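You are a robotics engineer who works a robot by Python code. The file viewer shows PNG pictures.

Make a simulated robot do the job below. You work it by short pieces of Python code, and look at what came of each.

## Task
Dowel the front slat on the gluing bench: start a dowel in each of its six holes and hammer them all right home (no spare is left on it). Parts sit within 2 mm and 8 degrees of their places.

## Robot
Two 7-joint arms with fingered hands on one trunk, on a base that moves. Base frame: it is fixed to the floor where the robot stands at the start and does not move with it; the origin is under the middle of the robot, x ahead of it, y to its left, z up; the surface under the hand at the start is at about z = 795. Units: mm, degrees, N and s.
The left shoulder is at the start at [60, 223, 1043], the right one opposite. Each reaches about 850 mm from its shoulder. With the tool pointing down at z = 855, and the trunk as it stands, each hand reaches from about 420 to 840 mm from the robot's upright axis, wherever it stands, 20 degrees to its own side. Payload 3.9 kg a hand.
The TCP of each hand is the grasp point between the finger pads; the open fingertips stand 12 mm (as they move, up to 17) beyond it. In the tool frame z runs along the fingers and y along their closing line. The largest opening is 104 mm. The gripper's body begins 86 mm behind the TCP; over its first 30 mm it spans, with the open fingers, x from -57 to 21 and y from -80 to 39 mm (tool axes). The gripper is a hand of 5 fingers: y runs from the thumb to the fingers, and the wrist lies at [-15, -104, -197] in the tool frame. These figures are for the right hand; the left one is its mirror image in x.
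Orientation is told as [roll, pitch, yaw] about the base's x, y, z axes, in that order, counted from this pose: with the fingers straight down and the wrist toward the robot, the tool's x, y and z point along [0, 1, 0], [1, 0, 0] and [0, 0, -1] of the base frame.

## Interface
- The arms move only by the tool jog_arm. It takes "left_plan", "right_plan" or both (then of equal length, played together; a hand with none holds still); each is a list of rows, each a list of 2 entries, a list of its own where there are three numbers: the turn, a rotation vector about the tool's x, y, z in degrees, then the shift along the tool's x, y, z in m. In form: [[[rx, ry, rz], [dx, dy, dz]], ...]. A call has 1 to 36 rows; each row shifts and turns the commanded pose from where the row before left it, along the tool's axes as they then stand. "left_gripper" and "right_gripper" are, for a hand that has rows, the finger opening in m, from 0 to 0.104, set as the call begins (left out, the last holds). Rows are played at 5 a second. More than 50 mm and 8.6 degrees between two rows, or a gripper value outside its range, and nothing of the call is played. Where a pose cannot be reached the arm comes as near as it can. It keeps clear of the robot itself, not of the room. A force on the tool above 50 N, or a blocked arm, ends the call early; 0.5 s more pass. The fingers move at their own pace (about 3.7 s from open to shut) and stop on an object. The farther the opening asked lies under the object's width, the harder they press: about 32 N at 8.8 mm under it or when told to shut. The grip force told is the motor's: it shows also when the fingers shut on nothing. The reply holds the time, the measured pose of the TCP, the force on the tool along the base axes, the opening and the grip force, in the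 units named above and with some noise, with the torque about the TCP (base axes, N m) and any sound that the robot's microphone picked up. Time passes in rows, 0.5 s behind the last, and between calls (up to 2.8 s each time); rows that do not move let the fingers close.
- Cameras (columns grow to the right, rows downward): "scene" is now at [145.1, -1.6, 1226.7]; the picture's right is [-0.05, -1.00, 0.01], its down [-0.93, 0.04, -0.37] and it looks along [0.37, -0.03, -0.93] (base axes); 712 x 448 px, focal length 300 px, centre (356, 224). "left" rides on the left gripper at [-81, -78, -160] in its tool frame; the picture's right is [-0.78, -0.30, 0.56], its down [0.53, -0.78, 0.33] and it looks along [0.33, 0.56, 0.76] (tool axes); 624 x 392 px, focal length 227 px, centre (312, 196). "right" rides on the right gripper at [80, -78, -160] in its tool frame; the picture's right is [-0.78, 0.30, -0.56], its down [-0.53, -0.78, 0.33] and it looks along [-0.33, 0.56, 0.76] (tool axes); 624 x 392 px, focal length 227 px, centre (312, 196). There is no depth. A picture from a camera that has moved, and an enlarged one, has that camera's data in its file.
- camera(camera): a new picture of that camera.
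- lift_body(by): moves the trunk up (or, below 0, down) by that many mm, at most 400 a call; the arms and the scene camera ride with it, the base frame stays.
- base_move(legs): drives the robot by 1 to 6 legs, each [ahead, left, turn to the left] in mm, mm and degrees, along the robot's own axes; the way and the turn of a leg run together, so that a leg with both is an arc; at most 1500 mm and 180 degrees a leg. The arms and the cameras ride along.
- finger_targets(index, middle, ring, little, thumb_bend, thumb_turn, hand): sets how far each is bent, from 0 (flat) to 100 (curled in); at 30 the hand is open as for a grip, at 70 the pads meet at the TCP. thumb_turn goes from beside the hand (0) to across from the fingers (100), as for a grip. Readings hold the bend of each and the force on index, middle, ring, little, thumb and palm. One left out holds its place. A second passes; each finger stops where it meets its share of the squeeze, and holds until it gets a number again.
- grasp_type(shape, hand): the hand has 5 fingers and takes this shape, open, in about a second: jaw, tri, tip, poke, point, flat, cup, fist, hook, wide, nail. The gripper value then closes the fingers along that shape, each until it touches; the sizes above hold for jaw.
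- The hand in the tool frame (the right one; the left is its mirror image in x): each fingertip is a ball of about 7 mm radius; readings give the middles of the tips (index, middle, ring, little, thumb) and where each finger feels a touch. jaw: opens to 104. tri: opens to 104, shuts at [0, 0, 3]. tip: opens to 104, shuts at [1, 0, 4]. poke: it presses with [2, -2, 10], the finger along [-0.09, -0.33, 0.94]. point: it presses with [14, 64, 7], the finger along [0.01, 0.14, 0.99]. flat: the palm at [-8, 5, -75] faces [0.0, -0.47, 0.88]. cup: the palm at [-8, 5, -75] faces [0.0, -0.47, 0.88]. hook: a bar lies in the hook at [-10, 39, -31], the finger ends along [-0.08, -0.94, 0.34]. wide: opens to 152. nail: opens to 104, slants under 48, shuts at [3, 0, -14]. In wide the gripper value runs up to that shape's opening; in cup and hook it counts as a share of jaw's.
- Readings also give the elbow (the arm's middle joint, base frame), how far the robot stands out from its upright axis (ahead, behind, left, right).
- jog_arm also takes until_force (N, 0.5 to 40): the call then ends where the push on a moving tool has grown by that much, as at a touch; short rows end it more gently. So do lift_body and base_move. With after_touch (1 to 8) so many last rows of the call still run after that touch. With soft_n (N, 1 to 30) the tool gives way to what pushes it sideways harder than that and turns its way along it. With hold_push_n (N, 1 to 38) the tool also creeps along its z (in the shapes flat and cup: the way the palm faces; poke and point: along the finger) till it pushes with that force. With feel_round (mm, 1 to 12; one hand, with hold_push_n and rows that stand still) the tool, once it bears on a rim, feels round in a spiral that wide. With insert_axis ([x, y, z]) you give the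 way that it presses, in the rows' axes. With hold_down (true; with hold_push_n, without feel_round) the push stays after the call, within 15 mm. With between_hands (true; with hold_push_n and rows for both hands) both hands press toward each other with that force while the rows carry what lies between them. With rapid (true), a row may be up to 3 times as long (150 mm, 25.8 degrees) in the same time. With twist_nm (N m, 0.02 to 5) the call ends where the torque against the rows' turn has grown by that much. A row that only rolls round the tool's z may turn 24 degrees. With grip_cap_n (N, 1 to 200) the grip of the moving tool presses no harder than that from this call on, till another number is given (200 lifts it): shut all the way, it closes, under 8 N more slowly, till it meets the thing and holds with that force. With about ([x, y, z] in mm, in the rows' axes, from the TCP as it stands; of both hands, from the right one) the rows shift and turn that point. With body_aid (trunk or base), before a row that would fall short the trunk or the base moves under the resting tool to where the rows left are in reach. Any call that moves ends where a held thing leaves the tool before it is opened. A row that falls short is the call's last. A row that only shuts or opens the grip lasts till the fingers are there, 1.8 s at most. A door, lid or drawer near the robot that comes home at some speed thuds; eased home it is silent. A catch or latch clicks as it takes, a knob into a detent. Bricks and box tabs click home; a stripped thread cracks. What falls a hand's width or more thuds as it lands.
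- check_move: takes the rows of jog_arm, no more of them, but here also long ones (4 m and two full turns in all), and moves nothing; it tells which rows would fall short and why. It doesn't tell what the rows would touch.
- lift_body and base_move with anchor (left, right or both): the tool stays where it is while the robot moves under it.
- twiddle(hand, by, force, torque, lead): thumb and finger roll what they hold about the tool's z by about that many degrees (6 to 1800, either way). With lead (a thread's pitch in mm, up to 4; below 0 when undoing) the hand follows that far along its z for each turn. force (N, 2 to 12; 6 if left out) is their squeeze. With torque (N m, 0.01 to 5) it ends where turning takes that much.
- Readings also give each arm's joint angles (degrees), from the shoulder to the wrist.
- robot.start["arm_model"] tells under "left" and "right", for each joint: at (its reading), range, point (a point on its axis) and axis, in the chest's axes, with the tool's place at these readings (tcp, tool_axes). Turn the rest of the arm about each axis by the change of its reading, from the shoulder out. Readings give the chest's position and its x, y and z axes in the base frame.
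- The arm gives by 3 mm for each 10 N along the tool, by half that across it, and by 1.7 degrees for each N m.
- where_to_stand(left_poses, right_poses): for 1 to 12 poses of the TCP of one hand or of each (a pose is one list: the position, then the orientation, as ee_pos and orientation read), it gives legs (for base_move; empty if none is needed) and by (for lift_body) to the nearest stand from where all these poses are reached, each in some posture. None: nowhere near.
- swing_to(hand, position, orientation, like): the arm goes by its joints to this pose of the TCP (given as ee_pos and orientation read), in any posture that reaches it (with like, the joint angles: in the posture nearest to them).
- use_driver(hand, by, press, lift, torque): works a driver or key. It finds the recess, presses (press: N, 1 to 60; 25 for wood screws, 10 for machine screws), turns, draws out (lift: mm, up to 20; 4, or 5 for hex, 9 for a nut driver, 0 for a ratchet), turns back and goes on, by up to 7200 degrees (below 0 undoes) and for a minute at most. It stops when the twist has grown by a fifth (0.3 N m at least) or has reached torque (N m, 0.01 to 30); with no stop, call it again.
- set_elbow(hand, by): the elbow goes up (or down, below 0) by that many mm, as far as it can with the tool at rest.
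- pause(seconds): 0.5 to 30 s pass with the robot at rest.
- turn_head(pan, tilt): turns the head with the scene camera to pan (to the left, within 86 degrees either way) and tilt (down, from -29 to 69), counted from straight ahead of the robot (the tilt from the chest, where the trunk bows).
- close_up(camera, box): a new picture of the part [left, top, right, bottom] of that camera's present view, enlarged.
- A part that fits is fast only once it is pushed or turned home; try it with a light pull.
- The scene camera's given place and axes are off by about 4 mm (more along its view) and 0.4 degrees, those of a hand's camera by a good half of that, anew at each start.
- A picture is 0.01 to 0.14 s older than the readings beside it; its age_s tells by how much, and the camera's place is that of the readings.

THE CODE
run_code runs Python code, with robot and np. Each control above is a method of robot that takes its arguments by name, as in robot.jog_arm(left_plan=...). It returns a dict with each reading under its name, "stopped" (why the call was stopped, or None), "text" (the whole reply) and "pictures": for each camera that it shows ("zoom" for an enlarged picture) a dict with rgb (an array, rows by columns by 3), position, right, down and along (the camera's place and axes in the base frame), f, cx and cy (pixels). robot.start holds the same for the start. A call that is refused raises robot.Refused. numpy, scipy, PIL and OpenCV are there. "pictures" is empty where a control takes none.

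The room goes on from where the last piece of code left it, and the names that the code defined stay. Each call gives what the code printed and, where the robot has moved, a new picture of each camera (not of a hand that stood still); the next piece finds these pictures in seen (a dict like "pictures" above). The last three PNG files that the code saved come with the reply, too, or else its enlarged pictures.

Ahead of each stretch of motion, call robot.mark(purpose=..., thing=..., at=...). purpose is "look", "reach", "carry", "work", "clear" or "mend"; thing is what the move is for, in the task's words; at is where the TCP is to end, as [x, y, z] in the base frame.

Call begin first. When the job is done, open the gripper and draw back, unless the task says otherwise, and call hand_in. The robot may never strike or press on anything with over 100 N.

Request:
begin()

```text
The code runs in /workdir/runs/start0.
time_s: 0.0
left_ee_pos: [385.1, 372.4, 1035.4]
left_orientation: [-0.2, 0.2, 0.0]
left_ft_force: [0.4, -0.3, 0.7]
left_moment: [-0.02, 0.03, 0.03]
left_gripper_width: 103.5
left_finger_force: 0.1
left_shape: jaw
left_bend: [30.0, 30.0, 30.0, 30.0, 30.0, 97.0]
left_finger forces: [0.1, 0.0, 0.0, 0.0, 0.0, 0.0]
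left_fingertips: [[-5.8, 57.6, 3.5], [10.9, 59.2, 3.6], [29.1, 60.2, -0.1], [42.8, 57.1, -19.4], [-0.3, -59.5, 2.3]]
left_joint angles: [67.0, 77.4, -8.3, 123.8, 86.5, -106.4, 36.4]
left_elbow: [134.2, 541.2, 1019.6]
right_ee_pos: [433.8, -58.0, 1104.2]
right_orientation: [-0.1, 0.0, 0.0]
right_ft_force: [-0.3, 0.1, -0.3]
right_moment: [-0.06, 0.0, -0.02]
right_gripper_width: 103.9
right_finger_force: 0.1
right_shape: jaw
right_bend: [30.0, 30.0, 30.0, 30.0, 30.0, 97.0]
right_finger forces: [0.0, 0.0, 0.0, 0.0, 0.0, 0.1]
right_fingertips: [[6.3, 58.0, 3.2], [-11.1, 59.7, 3.5], [-27.3, 59.4, -0.1], [-42.5, 56.7, -18.4], [0.2, -58.7, 1.5]]
right_joint angles: [120.4, 24.1, -61.3, 108.7, -98.5, 115.0, -101.2]
right_elbow: [344.0, -340.4, 1160.2]
trunk travel left (down, up): [-169.0, 223.0]
robot x, y, heading: [0.9, 1.3, -0.1]
stands out: [509.0, 426.0, 618.0, 411.0]
chest position: [22.5, 2.5, 1049.4]
chest axes: [[0.9841, -0.0003, -0.1774], [0.0, 1.0, -0.0015], [0.1774, 0.0014, 0.9841]]
head pan, tilt: [-2.8, 58.1]
at 0 s; pictures: scene, right, left
```

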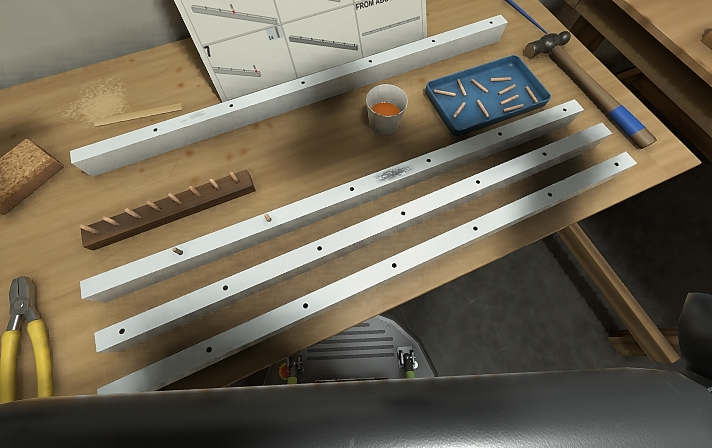

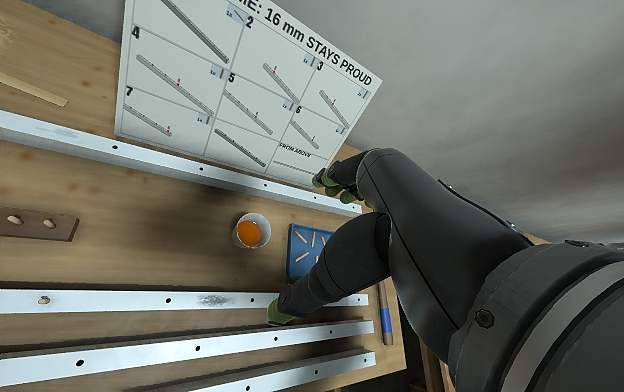

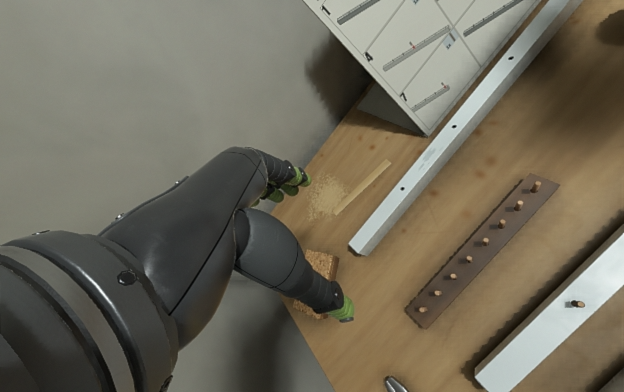

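```python
import os
print(os.getcwd(), os.listdir('.'))
print(robot.start.keys())
for k,v in robot.start['pictures'].items():
    print(k,{a:b for a,b in v.items() if a!='rgb'})
print(robot.start['arm_model'])
from PIL import Image
def zoom(cam, box, name):
    r=robot.close_up(camera=cam, box=box)
    p=r['pictures']['zoom']
    Image.fromarray(np.asarray(p['rgb']).astype('uint8')).save(name+'.png')
    return p
z1=zoom('right',[100,0,400,190],'z1')
z2=zoom('scene',[160,0,440,130],'z2')
z3=zoom('left',[290,0,560,150],'z3')
print({a:b for a,b in z1.items() if a!='rgb'}, z1['rgb'].shape)
```

```text
/workdir/runs/start0 ['now.json', '.link', '.new', '.mark', '.shown', 'printed.txt', 'pics']
dict_keys(['stopped', 'text', 'time_s', 'left_ee_pos', 'left_orientation', 'left_ft_force', 'left_moment', 'left_gripper_width', 'left_finger_force', 'left_shape', 'left_bend', 'left_finger forces', 'left_fingertips', 'left_joint angles', 'left_elbow', 'right_ee_pos', 'right_orientation', 'right_ft_force', 'right_moment', 'right_gripper_width', 'right_finger_force', 'right_shape', 'right_bend', 'right_finger forces', 'right_fingertips', 'right_joint angles', 'right_elbow', 'trunk travel left (down, up)', 'robot x, y, heading', 'stands out', 'chest position', 'chest axes', 'head pan, tilt', 'pictures', 'arm_model'])
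scene {'position': array([ 145.1,   -1.6, 1226.7]), 'right': array([-0.0489, -0.9988,  0.0103]), 'down': array([-0.9282,  0.0417, -0.3698]), 'along': array([ 0.3689, -0.0276, -0.9291]), 'f': 300.0, 'cx': 356.0, 'cy': 224.0, 'age_s': 0.03}
right {'position': array([ 354.8,   22.7, 1263.7]), 'right': array([ 0.2976, -0.7751,  0.5573]), 'down': array([-0.7767, -0.5361, -0.3308]), 'along': array([ 0.5551, -0.3344, -0.7615]), 'f': 227.4, 'cx': 312.0, 'cy': 196.0, 'age_s': 0.016}
left {'position': array([ 306.7,  292.1, 1195.9]), 'right': array([-0.2974, -0.7766, -0.5554]), 'down': array([-0.7773,  0.5347, -0.3314]), 'along': array([ 0.5544,  0.3331, -0.7627]), 'f': 227.4, 'cx': 312.0, 'cy': 196.0, 'age_s': 0.027}
{'left': {'at': [66.97, 77.4, -8.31, 123.79, 86.52, -106.42, 36.36], 'range': [[-66.0, 170.0], [-23.0, 147.0], [-147.0, 147.0], [2.0, 144.0], [-164.0, 164.0], [-115.0, 115.0], [-172.0, 172.0]], 'point': [[38.6, 152.0, 0.7], [38.5, 221.5, 0.8], [58.3, 317.5, -7.5], [114.6, 540.7, -9.5], [154.3, 501.4, 72.0], [219.5, 384.1, 227.8], [259.9, 384.2, 190.5]], 'axis': [[0.0003, -1.0, -0.0014], [0.39, -0.0012, 0.9208], [-0.2005, -0.9761, 0.0837], [0.8329, -0.2148, -0.5101], [-0.3172, 0.57, -0.758], [-0.4022, -0.8046, -0.4368], [-0.7341, -0.0016, 0.679]], 'slides': [False, False, False, False, False, False, False], 'tcp': [357.4, 369.5, 52.2], 'tool_axes': [[-0.0005, 1.0, 0.0019], [0.9841, 0.0001, 0.1777], [0.1777, 0.002, -0.9841]]}, 'right': {'at': [120.42, 24.12, -61.26, 108.73, -98.49, 114.99, -101.16], 'range': [[-66.0, 170.0], [-23.0, 147.0], [-147.0, 147.0], [2.0, 144.0], [-164.0, 164.0], [-115.0, 115.0], [-172.0, 172.0]], 'point': [[38.6, -155.1, 0.2], [38.7, -224.6, 0.1], [116.0, -264.8, 45.6], [297.6, -342.6, 163.6], [294.4, -259.3, 216.5], [255.1, -76.6, 302.3], [295.4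, -76.5, 265.0]], 'axis': [[0.0003, -1.0, -0.0014], [0.5074, 0.0014, -0.8617], [0.7866, -0.4092, 0.4625], [-0.6141, -0.4399, 0.6553], [-0.1913, 0.8885, 0.4172], [-0.6666, 0.1943, -0.7196], [0.7338, 0.0016, -0.6794]], 'slides': [False, False, False, False, False, False, False], 'tcp': [392.8, -61.2, 126.7], 'tool_axes': [[-0.0006, 1.0, 0.0017], [0.9842, 0.0003, 0.1772], [0.1772, 0.0018, -0.9842]]}}
{'position': array([ 354.8,   22.7, 1263.7]), 'right': array([ 0.2976, -0.7751,  0.5573]), 'down': array([-0.7767, -0.5361, -0.3308]), 'along': array([ 0.5551, -0.3344, -0.7615]), 'f': 469.2, 'cx': 439.9, 'cy': 404.4, 'age_s': 0.016} (392, 624, 3)
at 0 s; pictures: z1.png, z2.png, z3.png
```

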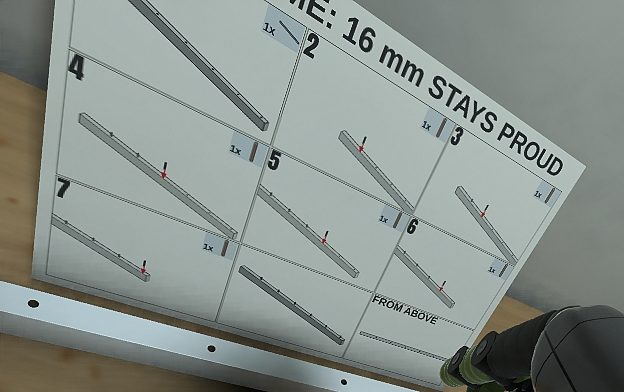

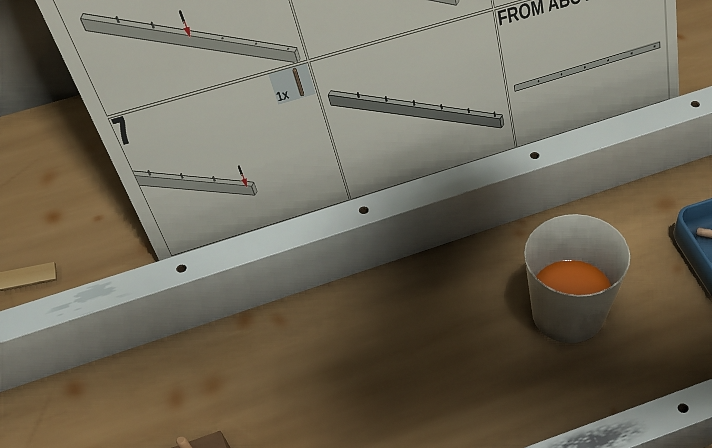

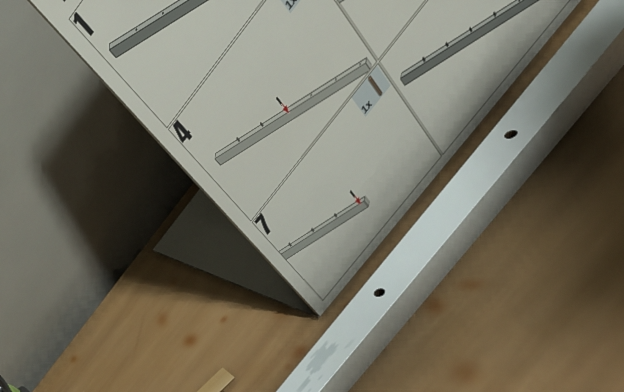

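```python
z1=zoom('scene',[60,150,300,301],'z1')
z2=zoom('scene',[400,10,680,186],'z2')
z3=zoom('scene',[60,230,400,444],'z3')
```

```text
at 0 s; pictures: z1.png, z2.png, z3.png
```

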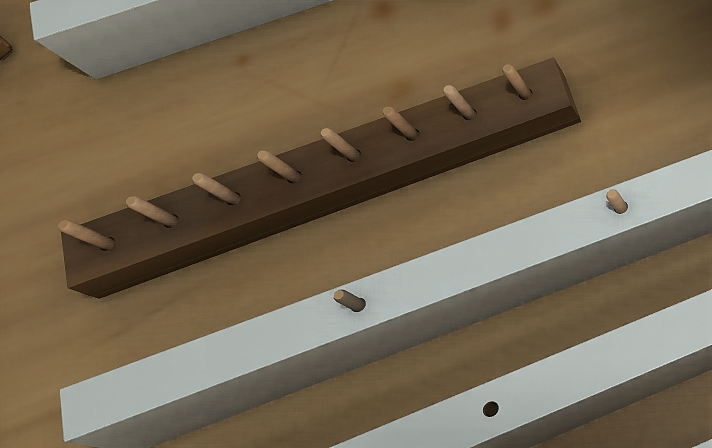

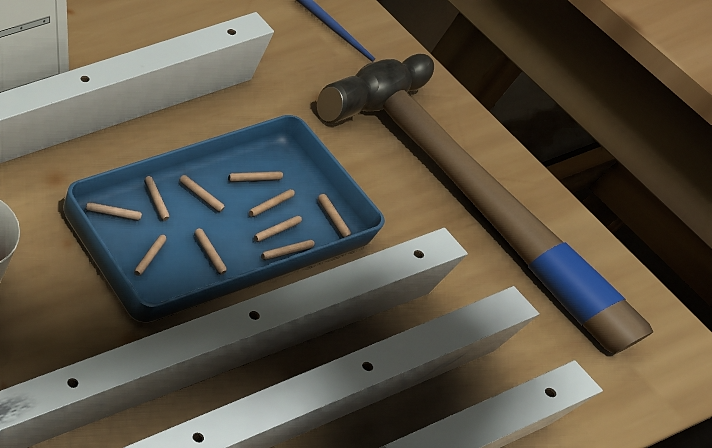

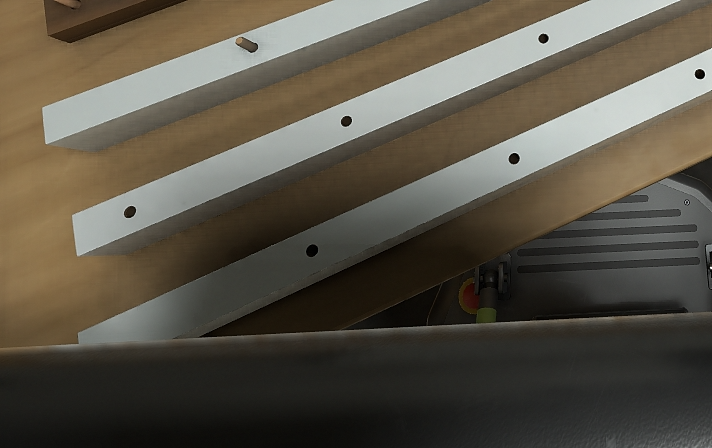

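```python
np.set_printoptions(precision=2,suppress=True,linewidth=160)
def ray(p,u,v):
    d=np.array(p['along'])+np.array(p['right'])*(u-p['cx'])/p['f']+np.array(p['down'])*(v-p['cy'])/p['f']
    return np.array(p['position'],float), d/np.linalg.norm(d)
def onz(p,u,v,z):
    o,d=ray(p,u,v); return o+d*(z-o[2])/d[2]
def proj(p,X):
    X=np.asarray(X,float)-np.array(p['position'])
    w=X@np.array(p['along'])
    return np.stack([p['cx']+p['f']*(X@np.array(p['right']))/w, p['cy']+p['f']*(X@np.array(p['down']))/w],-1)
def tri(obs):
    A=np.zeros((3,3));b=np.zeros(3);rs=[]
    for p,u,v in obs:
        o,d=ray(p,u,v);M=np.eye(3)-np.outer(d,d);A+=M;b+=M@o;rs.append((o,M))
    X=np.linalg.solve(A,b)
    return X,[round(float(np.linalg.norm(M@(X-o))),2) for o,M in rs]
S0=robot.start['pictures']['scene'];R0=robot.start['pictures']['right'];L0=robot.start['pictures']['left']
print('3rd slat h3',tri([(S0,352,189),(R0,168,300)]))
print('2nd slat h3',tri([(S0,319,248),(R0,80,362)]))
print('2nd slat h4',tri([(S0,403,213),(R0,197,348)]))
print('1st slat h4',tri([(S0,475,229),(R0,247,387)]))
print('back h2',tri([(S0,231,105),(L0,454,126),(R0,114,147)]))
print('back h1',tri([(S0,155,129),(L0,402,188)]))
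print('back h3',tri([(S0,304,82),(L0,511,58),(R0,201,169)]))
zr1=zoom('right',[0,270,200,392],'z1')
zr2=zoom('right',[220,260,430,392],'z2')
zl1=zoom('left',[380,160,624,340],'z3')
```

```text
3rd slat h3 (array([358.83,  -8.94, 830.07]), [1.24, 1.24])
2nd slat h3 (array([268.4 ,  39.76, 832.81]), [0.77, 0.77])
2nd slat h4 (array([315.71, -80.9 , 831.89]), [0.87, 0.87])
1st slat h4 (array([ 288.38, -182.78,  827.12]), [0.34, 0.34])
back h2 (array([519.07, 182.69, 842.37]), [3.22, 1.66, 3.46])
back h1 (array([475.49, 295.22, 839.7 ]), [1.44, 1.44])
back h3 (array([567.16,  65.25, 839.12]), [3.03, 1.41, 3.76])
at 0 s; pictures: z1.png, z2.png, z3.png
```

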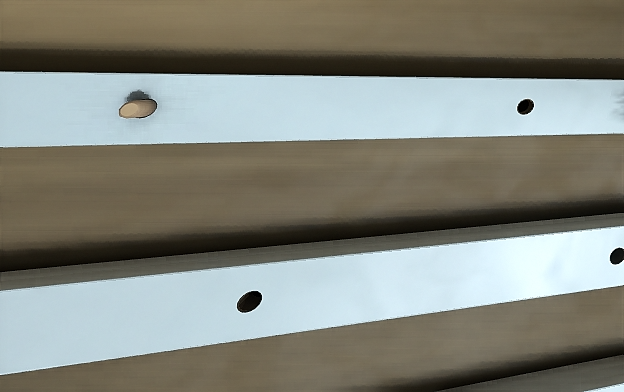

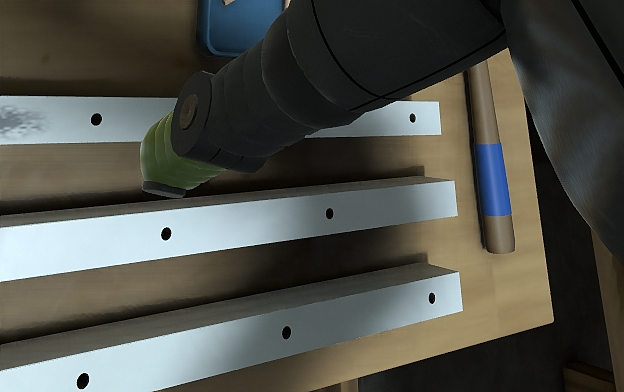

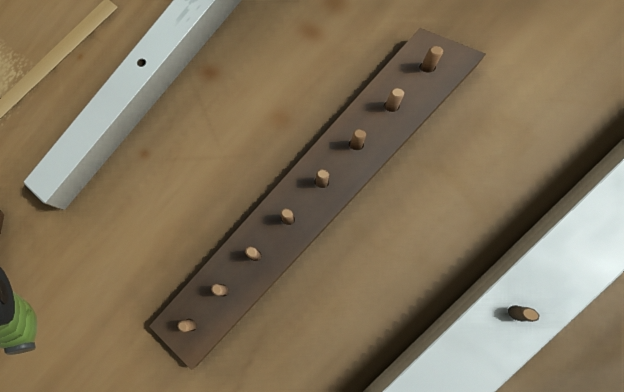

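```python
for nm,pts in dict(front=[(209,350),(305,306),(394,265),(475,229),(550,195),(617,164)],second=[(122,331),(225,288),(319,248),(403,213),(478,182),(544,154)],third=[(180,252),(269,219),(352,189),(429,160),(500,134),(565,110)]).items():
    P=np.array([onz(S0,u,v,835) for u,v in pts]);print(nm,P,np.linalg.norm(np.diff(P,axis=0),axis=1), np.degrees(np.arctan2(*(P[0]-P[-1])[[1,0]])))
zs1=zoom('scene',[60,150,300,301],'z1')
st=[(66,227),(133,203),(199,179),(264,156),(327,133),(389,112),(450,90),(509,69)]
lt=[(186,326),(219,290),(253,253),(288,215),(323,175),(360,134),(398,93),(437,50)]
for a,b in zip(st,lt): print(tri([(zs1,*a),(zl1,*b)]))
print('home dowel top',tri([(zs1,340,295),(zl1,531,314)]))
print('rack corners',tri([(zs1,555,58),(zl1,420,29)]),tri([(zs1,573,105),(zl1,486,54)]),tri([(zs1,67,288),(zl1,192,366)]))
print('table edge',onz(S0,701,166,795),onz(S0,400,304,795),onz(S0,230,385,795),onz(S0,541,0,795))
print('hammer',onz(S0,645,142,807),onz(S0,548,44,807),onz(S0,530,51,807),onz(S0,568,36,807))
print(robot.start['text'])
```

```text
front [[ 146.18  170.73  835.  ]
 [ 191.98   56.7   835.  ]
 [ 239.53  -61.02  835.  ]
 [ 285.61 -179.58  835.  ]
 [ 333.73 -300.9   835.  ]
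 [ 382.11 -420.48  835.  ]] [122.89 126.96 127.19 130.52 129.  ] 111.75419439671282
second [[ 172.94  279.19  835.  ]
 [ 219.47  159.89  835.  ]
 [ 267.79   38.76  835.  ]
 [ 314.51  -81.15  835.  ]
 [ 359.97 -198.82  835.  ]
 [ 404.95 -312.22  835.  ]] [128.05 130.41 128.69 126.14 122.  ] 111.41994992610877
third [[ 270.71  225.53  835.  ]
 [ 313.7   108.96  835.  ]
 [ 356.33  -10.06  835.  ]
 [ 401.56 -130.77  835.  ]
 [ 445.61 -251.84  835.  ]
 [ 489.75 -372.18  835.  ]] [124.24 126.43 128.9  128.84 128.18] 110.12621637310372
(array([311.64, 358.02, 842.89]), [1.33, 1.33])
(array([322.33, 330.87, 842.86]), [1.24, 1.24])
(array([333.15, 303.49, 842.93]), [1.05, 1.05])
(array([343.95, 275.99, 842.68]), [0.96, 0.96])
(array([355.2 , 248.56, 842.61]), [1.13, 1.13])
(array([365.98, 220.73, 842.5 ]), [1.61, 1.61])
(array([376.83, 192.92, 842.6 ]), [1.46, 1.46])
(array([387.61, 165.13, 843.08]), [1.77, 1.77])
home dowel top (array([269.32, 220.88, 854.72]), [1.3, 1.3])
rack corners (array([409.37, 153.02, 816.89]), [1.36, 1.36]) (array([380.26, 141.13, 817.23]), [1.39, 1.39]) (array([291.09, 371.27, 818.45]), [1.86, 1.86])
table edge [ 396.29 -606.09  795.  ] [193.14 -70.16 795.  ] [103.64 156.4  795.  ] [ 833.94 -452.01  795.  ]
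hammer [ 440.34 -515.22  807.  ] [ 680.95 -416.04  807.  ] [ 662.9  -374.64  807.  ] [ 702.21 -463.55  807.  ]
time_s: 0.0
left_ee_pos: [385.1, 372.4, 1035.4]
left_orientation: [-0.2, 0.2, 0.0]
left_ft_force: [0.4, -0.3, 0.7]
left_moment: [-0.02, 0.03, 0.03]
left_gripper_width: 103.5
left_finger_force: 0.1
left_shape: jaw
left_bend: [30.0, 30.0, 30.0, 30.0, 30.0, 97.0]
left_finger forces: [0.1, 0.0, 0.0, 0.0, 0.0, 0.0]
left_fingertips: [[-5.8, 57.6, 3.5], [10.9, 59.2, 3.6], [29.1, 60.2, -0.1], [42.8, 57.1, -19.4], [-0.3, -59.5, 2.3]]
left_joint angles: [67.0, 77.4, -8.3, 123.8, 86.5, -106.4, 36.4]
left_elbow: [134.2, 541.2, 1019.6]
right_ee_pos: [433.8, -58.0, 1104.2]
right_orientation: [-0.1, 0.0, 0.0]
right_ft_force: [-0.3, 0.1, -0.3]
right_moment: [-0.06, 0.0, -0.02]
right_gripper_width: 103.9
right_finger_force: 0.1
right_shape: jaw
right_bend: [30.0, 30.0, 30.0, 30.0, 30.0, 97.0]
right_finger forces: [0.0, 0.0, 0.0, 0.0, 0.0, 0.1]
right_fingertips: [[6.3, 58.0, 3.2], [-11.1, 59.7, 3.5], [-27.3, 59.4, -0.1], [-42.5, 56.7, -18.4], [0.2, -58.7, 1.5]]
right_joint angles: [120.4, 24.1, -61.3, 108.7, -98.5, 115.0, -101.2]
right_elbow: [344.0, -340.4, 1160.2]
trunk travel left (down, up): [-169.0, 223.0]
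robot x, y, heading: [0.9, 1.3, -0.1]
stands out: [509.0, 426.0, 618.0, 411.0]
chest position: [22.5, 2.5, 1049.4]
chest axes: [[0.9841, -0.0003, -0.1774], [0.0, 1.0, -0.0015], [0.1774, 0.0014, 0.9841]]
head pan, tilt: [-2.8, 58.1]
at 0 s; pictures: z1.png
```

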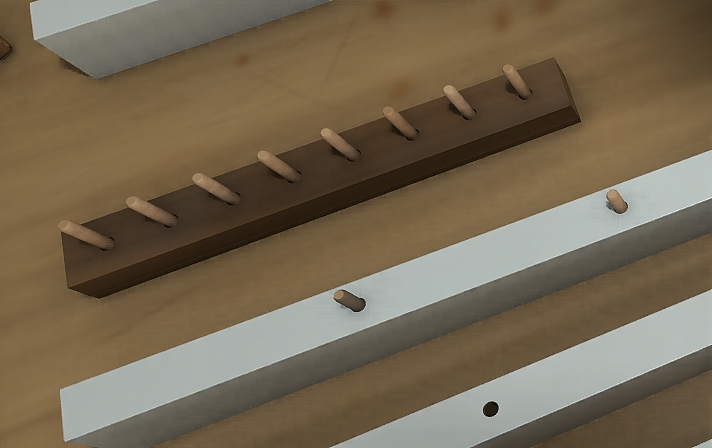

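```python
from scipy.spatial.transform import Rotation as Rot
from scipy.optimize import least_squares
PSI=21.5
nb=np.array([np.cos(np.radians(PSI)),np.sin(np.radians(PSI)),0]);ub=np.array([-nb[1],nb[0],0]);zb=np.array([0,0,1.])
def W(n,u,z): return n*nb+u*ub+z*zb
def Bc(X): X=np.asarray(X,float);return np.stack([X@nb,X@ub,X@zb],-1)
R00=np.array([[0,1,0],[1,0,0],[0,0,-1.]]).T
def o2R(o): return Rot.from_euler('xyz',o,degrees=True).as_matrix()@R00
def R2o(R): return Rot.from_matrix(R@R00.T).as_euler('xyz',degrees=True)
def Rb(roll,pitch,yaw): return o2R([roll,pitch,yaw+PSI])
AM=robot.start['arm_model']
def fk(hand,q):
    m=AM[hand];R=np.eye(3);t=np.zeros(3);pts=[]
    for i in range(7):
        a=np.array(m['axis'][i]);a/=np.linalg.norm(a);p=np.array(m['point'][i])
        pts.append(R@p+t)
        Ri=Rot.from_rotvec(a*np.radians(q[i]-m['at'][i])).as_matrix()
        t=t+R@(p-Ri@p);R=R@Ri
    return R@np.array(m['tcp'])+t,R@np.array(m['tool_axes']).T,np.array(pts)
def pose(n,u,z,r,p,y): return [float(v) for v in list(W(n,u,z))+list(R2o(Rb(r,p,y)))]
LP=[pose(421,160,835,0,0,0),pose(421,11,835,0,0,0),pose(199,105,865,0,0,0),pose(199,-145,865,0,0,-30),pose(199,-272,865,0,0,-45),pose(199,-531,865,0,0,-60)]
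RP=[pose(395,-638,806,0,0,-90),pose(199,-620,900,0,-89,0),pose(199,-360,900,0,-89,0)]
r=robot.where_to_stand(left_poses=LP);print(r['text'] if isinstance(r,dict) and 'text' in r else r)
r=robot.where_to_stand(left_poses=LP,right_poses=RP);print(r['text'] if isinstance(r,dict) and 'text' in r else r)
r=robot.where_to_stand(right_poses=RP);print(r['text'] if isinstance(r,dict) and 'text' in r else r)
r=robot.where_to_stand(right_poses=RP[1:]+[pose(199,15,900,0,-89,0)]);print(r)
```

```text
legs: [[0.0, -300.0, 0.0]]
by: 200.0
legs: [[0.0, -300.0, 0.0], [0.0, 0.0, 30.0]]
by: 100.0
legs: []
by: 0.0
{'stopped': None, 'text': 'legs: [[-75.0, -75.0, 0.0], [0.0, 0.0, 15.0]]\nby: 0.0', 'legs': [[-75.0, -75.0, 0.0], [0.0, 0.0, 15.0]], 'by': 0.0, 'pictures': {}}
at 0 s; pictures: scene
```

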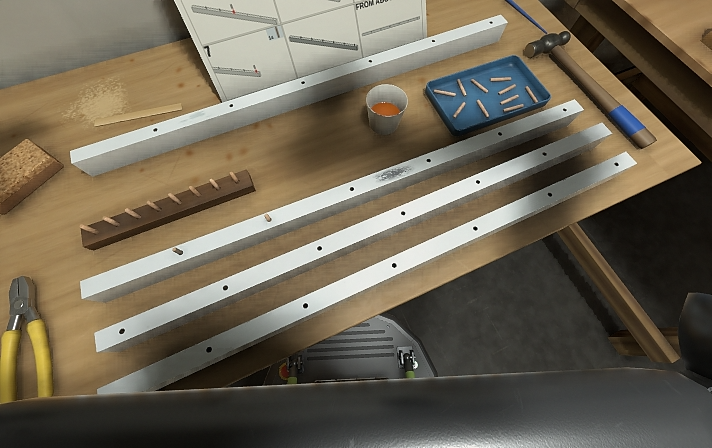

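```python
import time
def rodr(a,th):
    K=np.array([[0,-a[2],a[1]],[a[2],0,-a[0]],[-a[1],a[0],0]]);return np.eye(3)+np.sin(th)*K+(1-np.cos(th))*K@K
AX={h:np.array(AM[h]['axis'])/np.linalg.norm(AM[h]['axis'],axis=1)[:,None] for h in AM}
PT={h:np.array(AM[h]['point']) for h in AM}
def fk(hand,q):
    m=AM[hand];R=np.eye(3);t=np.zeros(3);pts=[];axs=[]
    for i in range(7):
        a=AX[hand][i];p=PT[hand][i]
        pts.append(R@p+t);axs.append(R@a)
        Ri=rodr(a,np.radians(q[i]-m['at'][i]))
        t=t+R@(p-Ri@p);R=R@Ri
    return R@np.array(m['tcp'])+t,R@np.array(m['tool_axes']).T,np.array(pts),np.array(axs)
def ik(hand,Pc,Rc,q0,it=80):
    rg=np.array(AM[hand]['range']);mid=rg.mean(1);half=(rg[:,1]-rg[:,0])/2
    q=np.array(q0,float)
    for k in range(it):
        p,R,pts,axs=fk(hand,q)
        e=np.r_[(Pc-p)/300,Rot.from_matrix(Rc@R.T).as_rotvec()]
        J=np.r_[np.cross(axs,p-pts).T/300,axs.T]
        Jp=J.T@np.linalg.inv(J@J.T+1e-3*np.eye(6))
        s=(q-mid)/half
        g=-np.sign(s)*np.abs(s)**7*(0.25 if k<it-8 else 0)
        dq=Jp@e+(np.eye(7)-Jp@J)@g
        dq*=min(1,0.3/max(1e-9,np.abs(dq).max()))
        q=np.clip(q+np.degrees(dq),rg[:,0],rg[:,1])
    p,R,pts,axs=fk(hand,q)
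    err=np.linalg.norm(Pc-p)+300*np.linalg.norm(Rot.from_matrix(Rc@R.T).as_rotvec())
    return q,err,np.minimum(q-rg[:,0],rg[:,1]-q).min(),pts
CH0=np.array(robot.start['chest position'])-np.array([0.9,1.3,0]);CA0=np.array(robot.start['chest axes']).T
def test(hand,stand,poses,q0,dz=0,hd=0):
    Rh=Rot.from_euler('z',PSI+hd,degrees=True).as_matrix()
    cp=W(stand[0],stand[1],dz)+Rh@CH0;cR=Rh@CA0
    q=q0
    for ps in poses:
        P=W(*ps[:3]);R=Rb(*ps[3:]) if len(ps)==6 else ps[3]
        q,err,mg,pts=ik(hand,cR.T@(P-cp),cR.T@R,q)
        print('  ',ps if len(ps)==6 else ps[:3],'err %.1f mg %.0f'%(err,mg),np.round(q),'elb',np.round(CA0@pts[3]+CH0+[0,0,dz]),'wr',np.round(CA0@pts[5]+CH0+[0,0,dz]))
    return q
for st,dz in [((-200,-300),0),((-200,-300),120),((-180,-350),180)]:
    print(st,dz)
    test('left',st,[(421,160,835,0,0,0),(421,11,835,0,0,0),(199,105,865,0,0,0),(199,-145,865,0,0,-20),(199,-272,865,0,0,-30),(199,-402,865,0,0,-45),(199,-531,865,0,0,-60)],AM['left']['at'],dz)
    test('right',st,[(300,-500,950,0,0,0),(395,-638,900,0,0,-45),(395,-638,806,0,0,-90),(300,-620,950,0,-45,-45),(199,-620,900,0,-90,0),(199,-360,900,0,-90,0),(199,-110,900,0,-90,20)],[30,50,0,100,-80,-60,-30],dz)
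```

```text
(-200, -300) 0
   (421, 160, 835, 0, 0, 0) err 0.0 mg 44 [ 65.  56. -35.  76.  61. -71.   6.] elb [226. 489. 948.] wr [ 516.  475. 1032.]
   (421, 11, 835, 0, 0, 0) err 0.0 mg 41 [ 74.  52. -54.  92.  54. -74.  33.] elb [260. 469. 959.] wr [ 516.  326. 1032.]
   (199, 105, 865, 0, 0, 0) err 0.0 mg 15 [ 58. 104. -50. 129.  75. -52.  37.] elb [  20.  544. 1096.] wr [ 294.  420. 1062.]
   (199, -145, 865, 0, 0, -20) err 0.0 mg 3 [ 90.  60. -73. 141.  60. -80.  61.] elb [ 239.  497. 1015.] wr [ 306.  205. 1062.]
   (199, -272, 865, 0, 0, -30) err 0.0 mg 11 [104.  35. -89. 133.  59. -77.  72.] elb [ 338.  395. 1061.] wr [ 316.   93. 1062.]
   (199, -402, 865, 0, 0, -45) err 0.0 mg 28 [103.  14. -89. 116.  61. -71.  63.] elb [ 382.  282. 1061.] wr [ 336.  -17. 1062.]
   (199, -531, 865, 0, 0, -60) err 0.0 mg 17 [101.  -6. -87.  92.  66. -64.  43.] elb [ 383.  169. 1049.] wr [ 360. -133. 1062.]
   (300, -500, 950, 0, 0, 0) err 137.9 mg 0 [  66.  -23.   20.  120.  -41. -115.  -37.] elb [ 323. -102.  890.] wr [ 391. -238. 1152.]
   (395, -638, 900, 0, 0, -45) err 0.0 mg 11 [  66.  -12.   22.   95.  -46. -103.    6.] elb [ 336. -162.  877.] wr [ 511. -275. 1097.]
   (395, -638, 806, 0, 0, -90) err 0.0 mg 8 [  63.  -15.   23.   76.  -67. -103.   56.] elb [ 325. -148.  865.] wr [ 580. -234. 1003.]
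   (300, -620, 950, 0, -45, -45) err 0.0 mg 10 [ 33.  -0. -10. 134. -53. -86.  21.] elb [ 203. -217.  748.] wr [ 339. -180. 1016.]
   (199, -620, 900, 0, -90, 0) err 0.0 mg 15 [-19.   2.  24. 129. -17.  29.  37.] elb [ -83. -242.  748.] wr [ 202. -335.  796.]
   (199, -360, 900, 0, -90, 0) err 0.0 mg 18 [-15.  -0. -32. 126.  28.  33. -53.] elb [ -62. -212.  739.] wr [202. -75. 796.]
   (199, -110, 900, 0, -90, 20) err 0.0 mg 17 [ 21.  -6. -70.  98.  64.  50. -81.] elb [ 125. -171.  726.] wr [219. 108. 796.]
(-200, -300) 120
   (421, 160, 835, 0, 0, 0) err 0.0 mg 55 [ 51.  50. -28.  70.  54. -60.   2.] elb [ 214.  468. 1009.] wr [ 516.  475. 1032.]
   (421, 11, 835, 0, 0, 0) err 0.0 mg 49 [ 53.  43. -39.  87.  40. -66.  27.] elb [238. 439. 992.] wr [ 516.  326. 1032.]
   (199, 105, 865, 0, 0, 0) err 0.0 mg 18 [ 13. 103. -34. 126.  43. -32.  63.] elb [  73.  544. 1228.] wr [ 294.  420. 1062.]
   (199, -145, 865, 0, 0, -20) err 0.0 mg 6 [ 45.  54. -53. 138.  34. -79.  49.] elb [ 188.  477. 1000.] wr [ 306.  205. 1062.]
   (199, -272, 865, 0, 0, -30) err 0.0 mg 14 [ 68.  35. -79. 130.  33. -81.  60.] elb [ 300.  393. 1017.] wr [ 316.   93. 1062.]
   (199, -402, 865, 0, 0, -45) err 0.0 mg 30 [ 76.  14. -86. 114.  38. -74.  55.] elb [ 356.  284. 1035.] wr [ 336.  -17. 1062.]
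   (199, -531, 865, 0, 0, -60) err 0.0 mg 17 [ 79.  -6. -87.  89.  47. -64.  38.] elb [ 361.  170. 1045.] wr [ 360. -133. 1062.]
   (300, -500, 950, 0, 0, 0) err 0.0 mg 2 [  42.   16.  -12.  123.   15. -113.   20.] elb [ 242. -307.  903.] wr [ 396. -215. 1147.]
   (395, -638, 900, 0, 0, -45) err 0.0 mg 17 [ 48.  -1.  10.  94. -27. -98.  24.] elb [ 274. -223.  915.] wr [ 511. -275. 1097.]
   (395, -638, 806, 0, 0, -90) err 0.0 mg 14 [ 52.  -9.  16.  68. -54. -97.  71.] elb [ 290. -180.  933.] wr [ 580. -234. 1003.]
   (300, -620, 950, 0, -45, -45) err 0.0 mg 17 [ 15.   7. -13. 127. -57. -76.  46.] elb [ 104. -257.  840.] wr [ 339. -180. 1016.]
   (199, -620, 900, 0, -90, 0) err 0.0 mg 29 [  -1.   61.  -48.  107. -111.  -86.  143.] elb [  40. -502.  990.] wr [ 202. -335.  796.]
   (199, -360, 900, 0, -90, 0) err 0.0 mg 34 [  16.   26.  -72.  104. -116.  -81.  109.] elb [  99. -352.  864.] wr [202. -75. 796.]
   (199, -110, 900, 0, -90, 20) err 0.0 mg 20 [  33.   -3.  -89.   76. -109.  -76.  113.] elb [ 186. -185.  862.] wr [219. 108. 796.]
(-180, -350) 180
   (421, 160, 835, 0, 0, 0) err 0.0 mg 59 [ 44.  47. -19.  61.  57. -54. -12.] elb [ 201.  459. 1044.] wr [ 496.  525. 1032.]
   (421, 11, 835, 0, 0, 0) err 0.0 mg 55 [ 40.  42. -27.  82.  39. -60.  17.] elb [ 200.  436. 1017.] wr [ 496.  376. 1032.]
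   (199, 105, 865, 0, 0, 0) err 0.0 mg 27 [-22.  53.  27. 117.  53. -57.   8.] elb [ -28.  489. 1052.] wr [ 274.  470. 1062.]
   (199, -145, 865, 0, 0, -20) err 0.0 mg 9 [ 10.  50. -25. 135.  28. -71.  30.] elb [  79.  469. 1006.] wr [ 286.  255. 1062.]
   (199, -272, 865, 0, 0, -30) err 0.0 mg 13 [ 32.  37. -52. 131.  20. -80.  36.] elb [172. 406. 975.] wr [ 296.  143. 1062.]
   (199, -402, 865, 0, 0, -45) err 0.0 mg 25 [ 49.  21. -71. 119.  24. -78.  36.] elb [263. 321. 985.] wr [ 316.   33. 1062.]
   (199, -531, 865, 0, 0, -60) err 0.0 mg 25 [ 62.   2. -81.  98.  34. -68.  31.] elb [ 319.  217. 1022.] wr [ 340.  -83. 1062.]
   (300, -500, 950, 0, 0, 0) err 0.0 mg 9 [  32.   10.  -18.  124.    4. -106.   21.] elb [ 196. -272.  928.] wr [ 376. -165. 1147.]
   (395, -638, 900, 0, 0, -45) err 0.0 mg 20 [ 38.  -1.   1.  97. -26. -95.  35.] elb [ 230. -219.  943.] wr [ 491. -225. 1097.]
   (395, -638, 806, 0, 0, -90) err 0.0 mg 15 [ 45.  -8.   5.  67. -47. -98.  82.] elb [ 259. -179.  966.] wr [ 560. -184. 1003.]
   (300, -620, 950, 0, -45, -45) err 0.0 mg 23 [  8.   5. -23. 121. -69. -76.  59.] elb [  66. -246.  896.] wr [ 319. -130. 1016.]
   (199, -620, 900, 0, -90, 0) err 0.0 mg 24 [   4.   50.  -59.   97. -116.  -91.  141.] elb [  45. -463.  999.] wr [ 182. -285.  796.]
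   (199, -360, 900, 0, -90, 0) err 0.0 mg 27 [  16.   16.  -76.   86. -120.  -88.  114.] elb [  97. -295.  905.] wr [182. -25. 796.]
   (199, -110, 900, 0, -90, 20) err 0.0 mg 6 [  29.  -17.  -92.   49. -113.  -85.  125.] elb [ 159. -109.  932.] wr [199. 158. 796.]
at 0 s; pictures: none, as the robot has not moved
```

```python
robot.mark(purpose='look',thing='floor beside the gluing bench',at=robot.start['left_ee_pos'])
r=robot.turn_head(pan=-70,tilt=45);print(r['text'])
```

```text
time_s: 1.8
left_ee_pos: [385.0, 372.5, 1034.9]
left_orientation: [-0.2, 0.2, 0.0]
left_ft_force: [0.1, 0.2, 0.1]
left_moment: [-0.01, -0.02, 0.0]
left_gripper_width: 103.5
left_finger_force: 0.0
left_shape: jaw
left_bend: [30.0, 30.0, 30.0, 30.0, 30.0, 97.0]
left_finger forces: [0.0, 0.1, 0.1, 0.0, 0.0, 0.0]
left_fingertips: [[-5.8, 57.6, 3.5], [10.9, 59.2, 3.6], [29.1, 60.2, -0.1], [42.8, 57.1, -19.4], [-0.3, -59.5, 2.3]]
left_joint angles: [66.7, 77.5, -8.2, 123.8, 86.6, -106.3, 36.3]
left_elbow: [134.2, 541.2, 1019.6]
right_ee_pos: [433.8, -57.8, 1104.2]
right_orientation: [-0.1, 0.0, 0.0]
right_ft_force: [0.2, -0.9, 0.5]
right_moment: [0.01, 0.01, -0.01]
right_gripper_width: 103.9
right_finger_force: 0.0
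right_shape: jaw
right_bend: [30.0, 30.0, 30.0, 30.0, 30.0, 97.0]
right_finger forces: [0.0, 0.1, 0.0, 0.0, 0.0, 0.1]
right_fingertips: [[6.3, 58.0, 3.2], [-11.1, 59.7, 3.5], [-27.3, 59.4, -0.1], [-42.5, 56.7, -18.4], [0.2, -58.7, 1.5]]
right_joint angles: [120.4, 24.0, -61.3, 108.6, -98.5, 115.0, -101.2]
right_elbow: [344.0, -340.4, 1160.2]
trunk travel left (down, up): [-169.0, 223.0]
robot x, y, heading: [0.9, 1.3, -0.1]
stands out: [509.0, 426.0, 618.0, 411.0]
chest position: [22.5, 2.5, 1049.4]
chest axes: [[0.9841, -0.0002, -0.1774], [0.0, 1.0, -0.0014], [0.1774, 0.0014, 0.9841]]
head pan, tilt: [-70.0, 45.1]
at 2 s; pictures: scene
```

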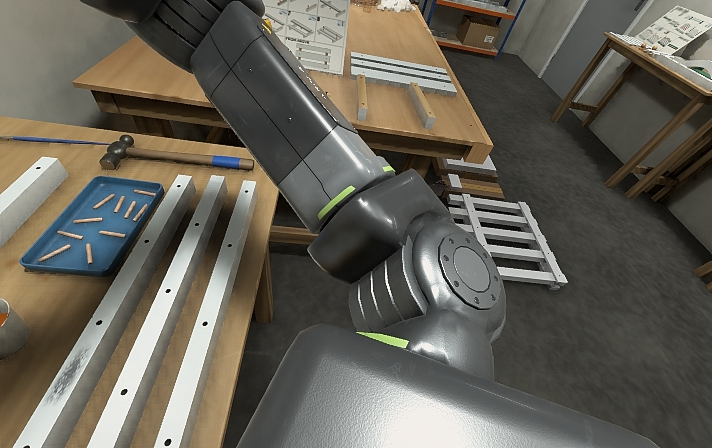

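```python
S1=seen['scene']
print({a:b for a,b in S1.items() if a!='rgb'})
print('other bench edge',Bc(onz(S1,492,146,795)),Bc(onz(S1,73,81,795)),Bc(onz(S1,360,120,795)))
print('pallet',Bc(onz(S1,560,290,0)),Bc(onz(S1,505,280,0)))
print('leg foot',Bc(onz(S1,263,322,0)))
print('holes',[Bc(onz(S1,u,v,835)) for u,v in [(168,442),(205,323),(230,246),(247,192)]])
zh1=zoom('scene',[90,110,270,223],'z1')
zz=zoom('scene',[250,0,500,157],'z2')
zh2=zoom('right',[340,260,440,360],'z3')
```

```text
{'position': array([ 107.5,  -75.4, 1251.2]), 'right': array([-0.92, -0.34,  0.17]), 'down': array([-0.36,  0.66, -0.65]), 'along': array([ 0.11, -0.66, -0.74]), 'f': 300.0, 'cx': 356.0, 'cy': 224.0, 'age_s': 0.041}
other bench edge [-447.23 -891.14  795.  ] [ 723.45 -918.34  795.  ] [ -34.84 -931.75  795.  ]
pallet [-1279.51  -889.96     0.  ] [-968.23 -927.64    0.  ]
leg foot [ 240.79 -633.56    0.  ]
holes [array([ 201.67, -149.52,  835.  ]), array([ 202.79, -278.71,  835.  ]), array([ 202.31, -407.37,  835.  ]), array([ 202.77, -535.64,  835.  ])]
at 2 s; pictures: z1.png, z2.png, z3.png
```

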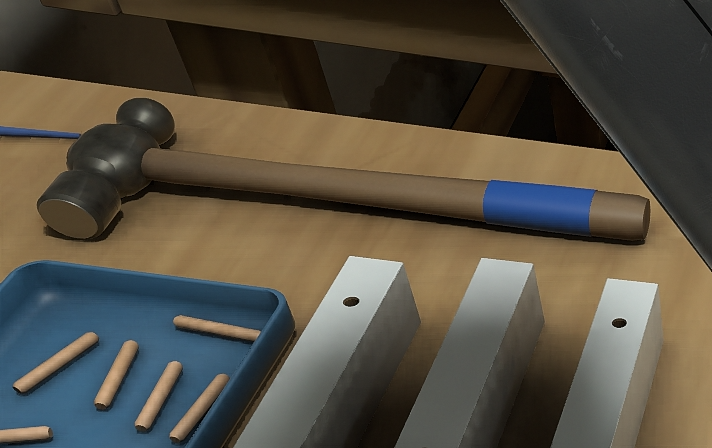

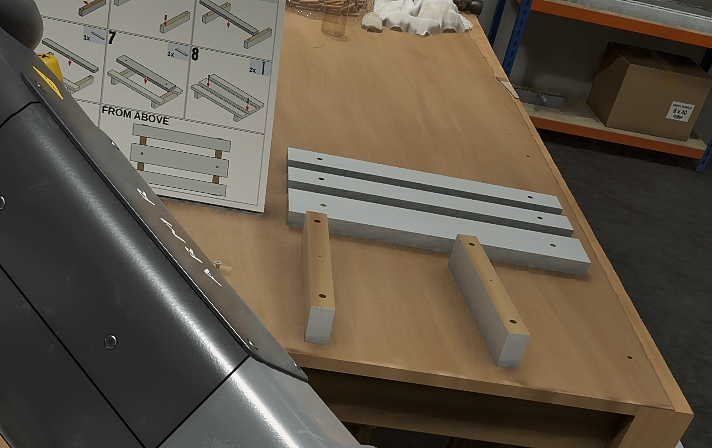

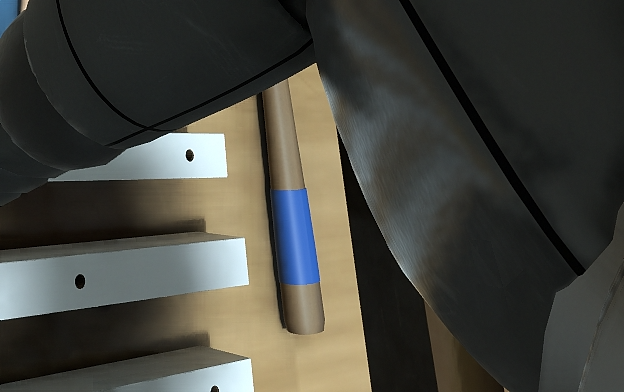

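```python
def st(r,h=None,tips=False):
    print('t',r['time_s'],'stopped:',r['stopped'])
    for hh in ([h] if h else ['left','right']):
        o=np.array(r[hh+'_orientation'])
        print(' ',hh,'B',Bc(r[hh+'_ee_pos']),'ori',o-[0,0,PSI],'F',Bc(r[hh+'_ft_force']),'M',Bc(r[hh+'_moment']),'w',r[hh+'_gripper_width'],'gf',r[hh+'_finger_force'],'q',r[hh+'_joint angles'])
        if tips: print('   tips',r[hh+'_fingertips'],'ff',r[hh+'_finger forces'],'bend',r[hh+'_bend'])
    known=set(robot.start.keys())
    ex={k:v for k,v in r.items() if k not in known}
    if ex: print('  extra',ex)
    ls=[l for l in r['text'].split('\n') if l.split(':')[0] not in r]
    if ls: print('  text',ls)
def arc_leg(cur,tgt_xy,tgt_hd):
    th=np.radians(tgt_hd-cur[2]);h=np.radians(cur[2])
    d=np.array(tgt_xy)-np.array(cur[:2]);d=np.array([[np.cos(h),np.sin(h)],[-np.sin(h),np.cos(h)]])@d
    if abs(th)>1e-6:
        V=np.array([[np.sin(th),-(1-np.cos(th))],[1-np.cos(th),np.sin(th)]])/th;d=np.linalg.solve(V,d)
    return [float(d[0]),float(d[1]),float(np.degrees(th))]
leg=arc_leg(r['robot x, y, heading'],W(-225,-300,0)[:2],PSI);print(leg)
robot.mark(purpose='reach',thing='dowel in the rack',at=W(-225+385,-300+372,1145).tolist())
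r=robot.base_move(legs=[leg]);st(r);print(r['robot x, y, heading'])
if not r['stopped']:
    r=robot.lift_body(by=110);st(r)
    r=robot.turn_head(pan=8,tilt=45);print(r['text'])
```

```text
[-166.91261759189268, -339.96689746506036, 21.6]
t 4.7 stopped: None
  left B [ 149.77   68.9  1036.1 ] ori [-0.1  0.1  0.6] F [0.39 0.17 0.1 ] M [ 0.01 -0.03  0.02] w 103.5 gf 0.1 q [67.1, 77.3, -8.4, 123.7, 86.5, -106.5, 36.4]
  right B [ 201.69 -360.83 1103.3 ] ori [0.  0.1 0.6] F [ 1.08 -0.53 -0.1 ] M [ 0.02 -0.01 -0.01] w 103.9 gf 0.1 q [120.4, 24.1, -61.3, 108.7, -98.5, 115.0, -101.2]
[-102.0, -367.4, 22.1]
t 6.6 stopped: None
  left B [ 150.9    70.93 1143.6 ] ori [-0.1 -0.1  0.5] F [ 0.19 -0.07 -0.2 ] M [ 0.03  0.01 -0.03] w 103.5 gf 0.1 q [64.3, 72.7, -16.3, 119.4, 80.3, -105.3, 34.2]
  right B [ 202.43 -361.12 1212.3 ] ori [-0.1 -0.2  0.5] F [ 0.26  0.11 -0.6 ] M [ 0.02 -0.02  0.  ] w 103.9 gf 0.0 q [115.3, 25.7, -68.9, 104.0, -99.7, 107.1, -105.6]
time_s: 8.5
left_ee_pos: [113.2, 119.6, 1144.8]
left_orientation: [-0.2, 0.0, 22.0]
left_ft_force: [0.8, 0.1, -1.2]
left_moment: [0.01, -0.02, -0.02]
left_gripper_width: 103.5
left_finger_force: 0.0
left_shape: jaw
left_bend: [30.0, 30.0, 30.0, 30.0, 30.0, 97.0]
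left_finger forces: [0.0, 0.0, 0.1, 0.0, 0.1, 0.0]
left_fingertips: [[-5.8, 57.6, 3.5], [10.9, 59.2, 3.6], [29.1, 60.2, -0.1], [42.8, 57.1, -19.4], [-0.3, -59.5, 2.3]]
left_joint angles: [64.5, 72.5, -16.4, 119.3, 80.4, -105.6, 34.2]
left_elbow: [-186.6, 174.3, 1127.6]
right_ee_pos: [320.1, -260.6, 1214.3]
right_orientation: [-0.1, -0.3, 22.0]
right_ft_force: [0.1, 0.0, 0.7]
right_moment: [0.0, -0.02, -0.01]
right_gripper_width: 103.9
right_finger_force: 0.1
right_shape: jaw
right_bend: [30.0, 30.0, 30.0, 30.0, 30.0, 97.0]
right_finger forces: [0.1, 0.1, 0.0, 0.1, 0.0, 0.1]
right_fingertips: [[6.3, 58.0, 3.2], [-11.1, 59.7, 3.5], [-27.3, 59.4, -0.1], [-42.5, 56.7, -18.4], [0.2, -58.7, 1.5]]
right_joint angles: [115.3, 25.7, -68.9, 104.0, -99.7, 107.1, -105.6]
right_elbow: [305.4, -579.1, 1285.5]
trunk travel left (down, up): [-279.0, 113.0]
robot x, y, heading: [-102.0, -367.4, 22.1]
stands out: [509.0, 380.0, 612.0, 416.0]
chest position: [-117.4, -374.7, 1162.9]
chest axes: [[0.9256, 0.3753, -0.0486], [-0.3758, 0.9267, -0.0014], [0.0445, 0.0196, 0.9988]]
head pan, tilt: [7.9, 45.1]
at 8 s; pictures: scene, right, left
```

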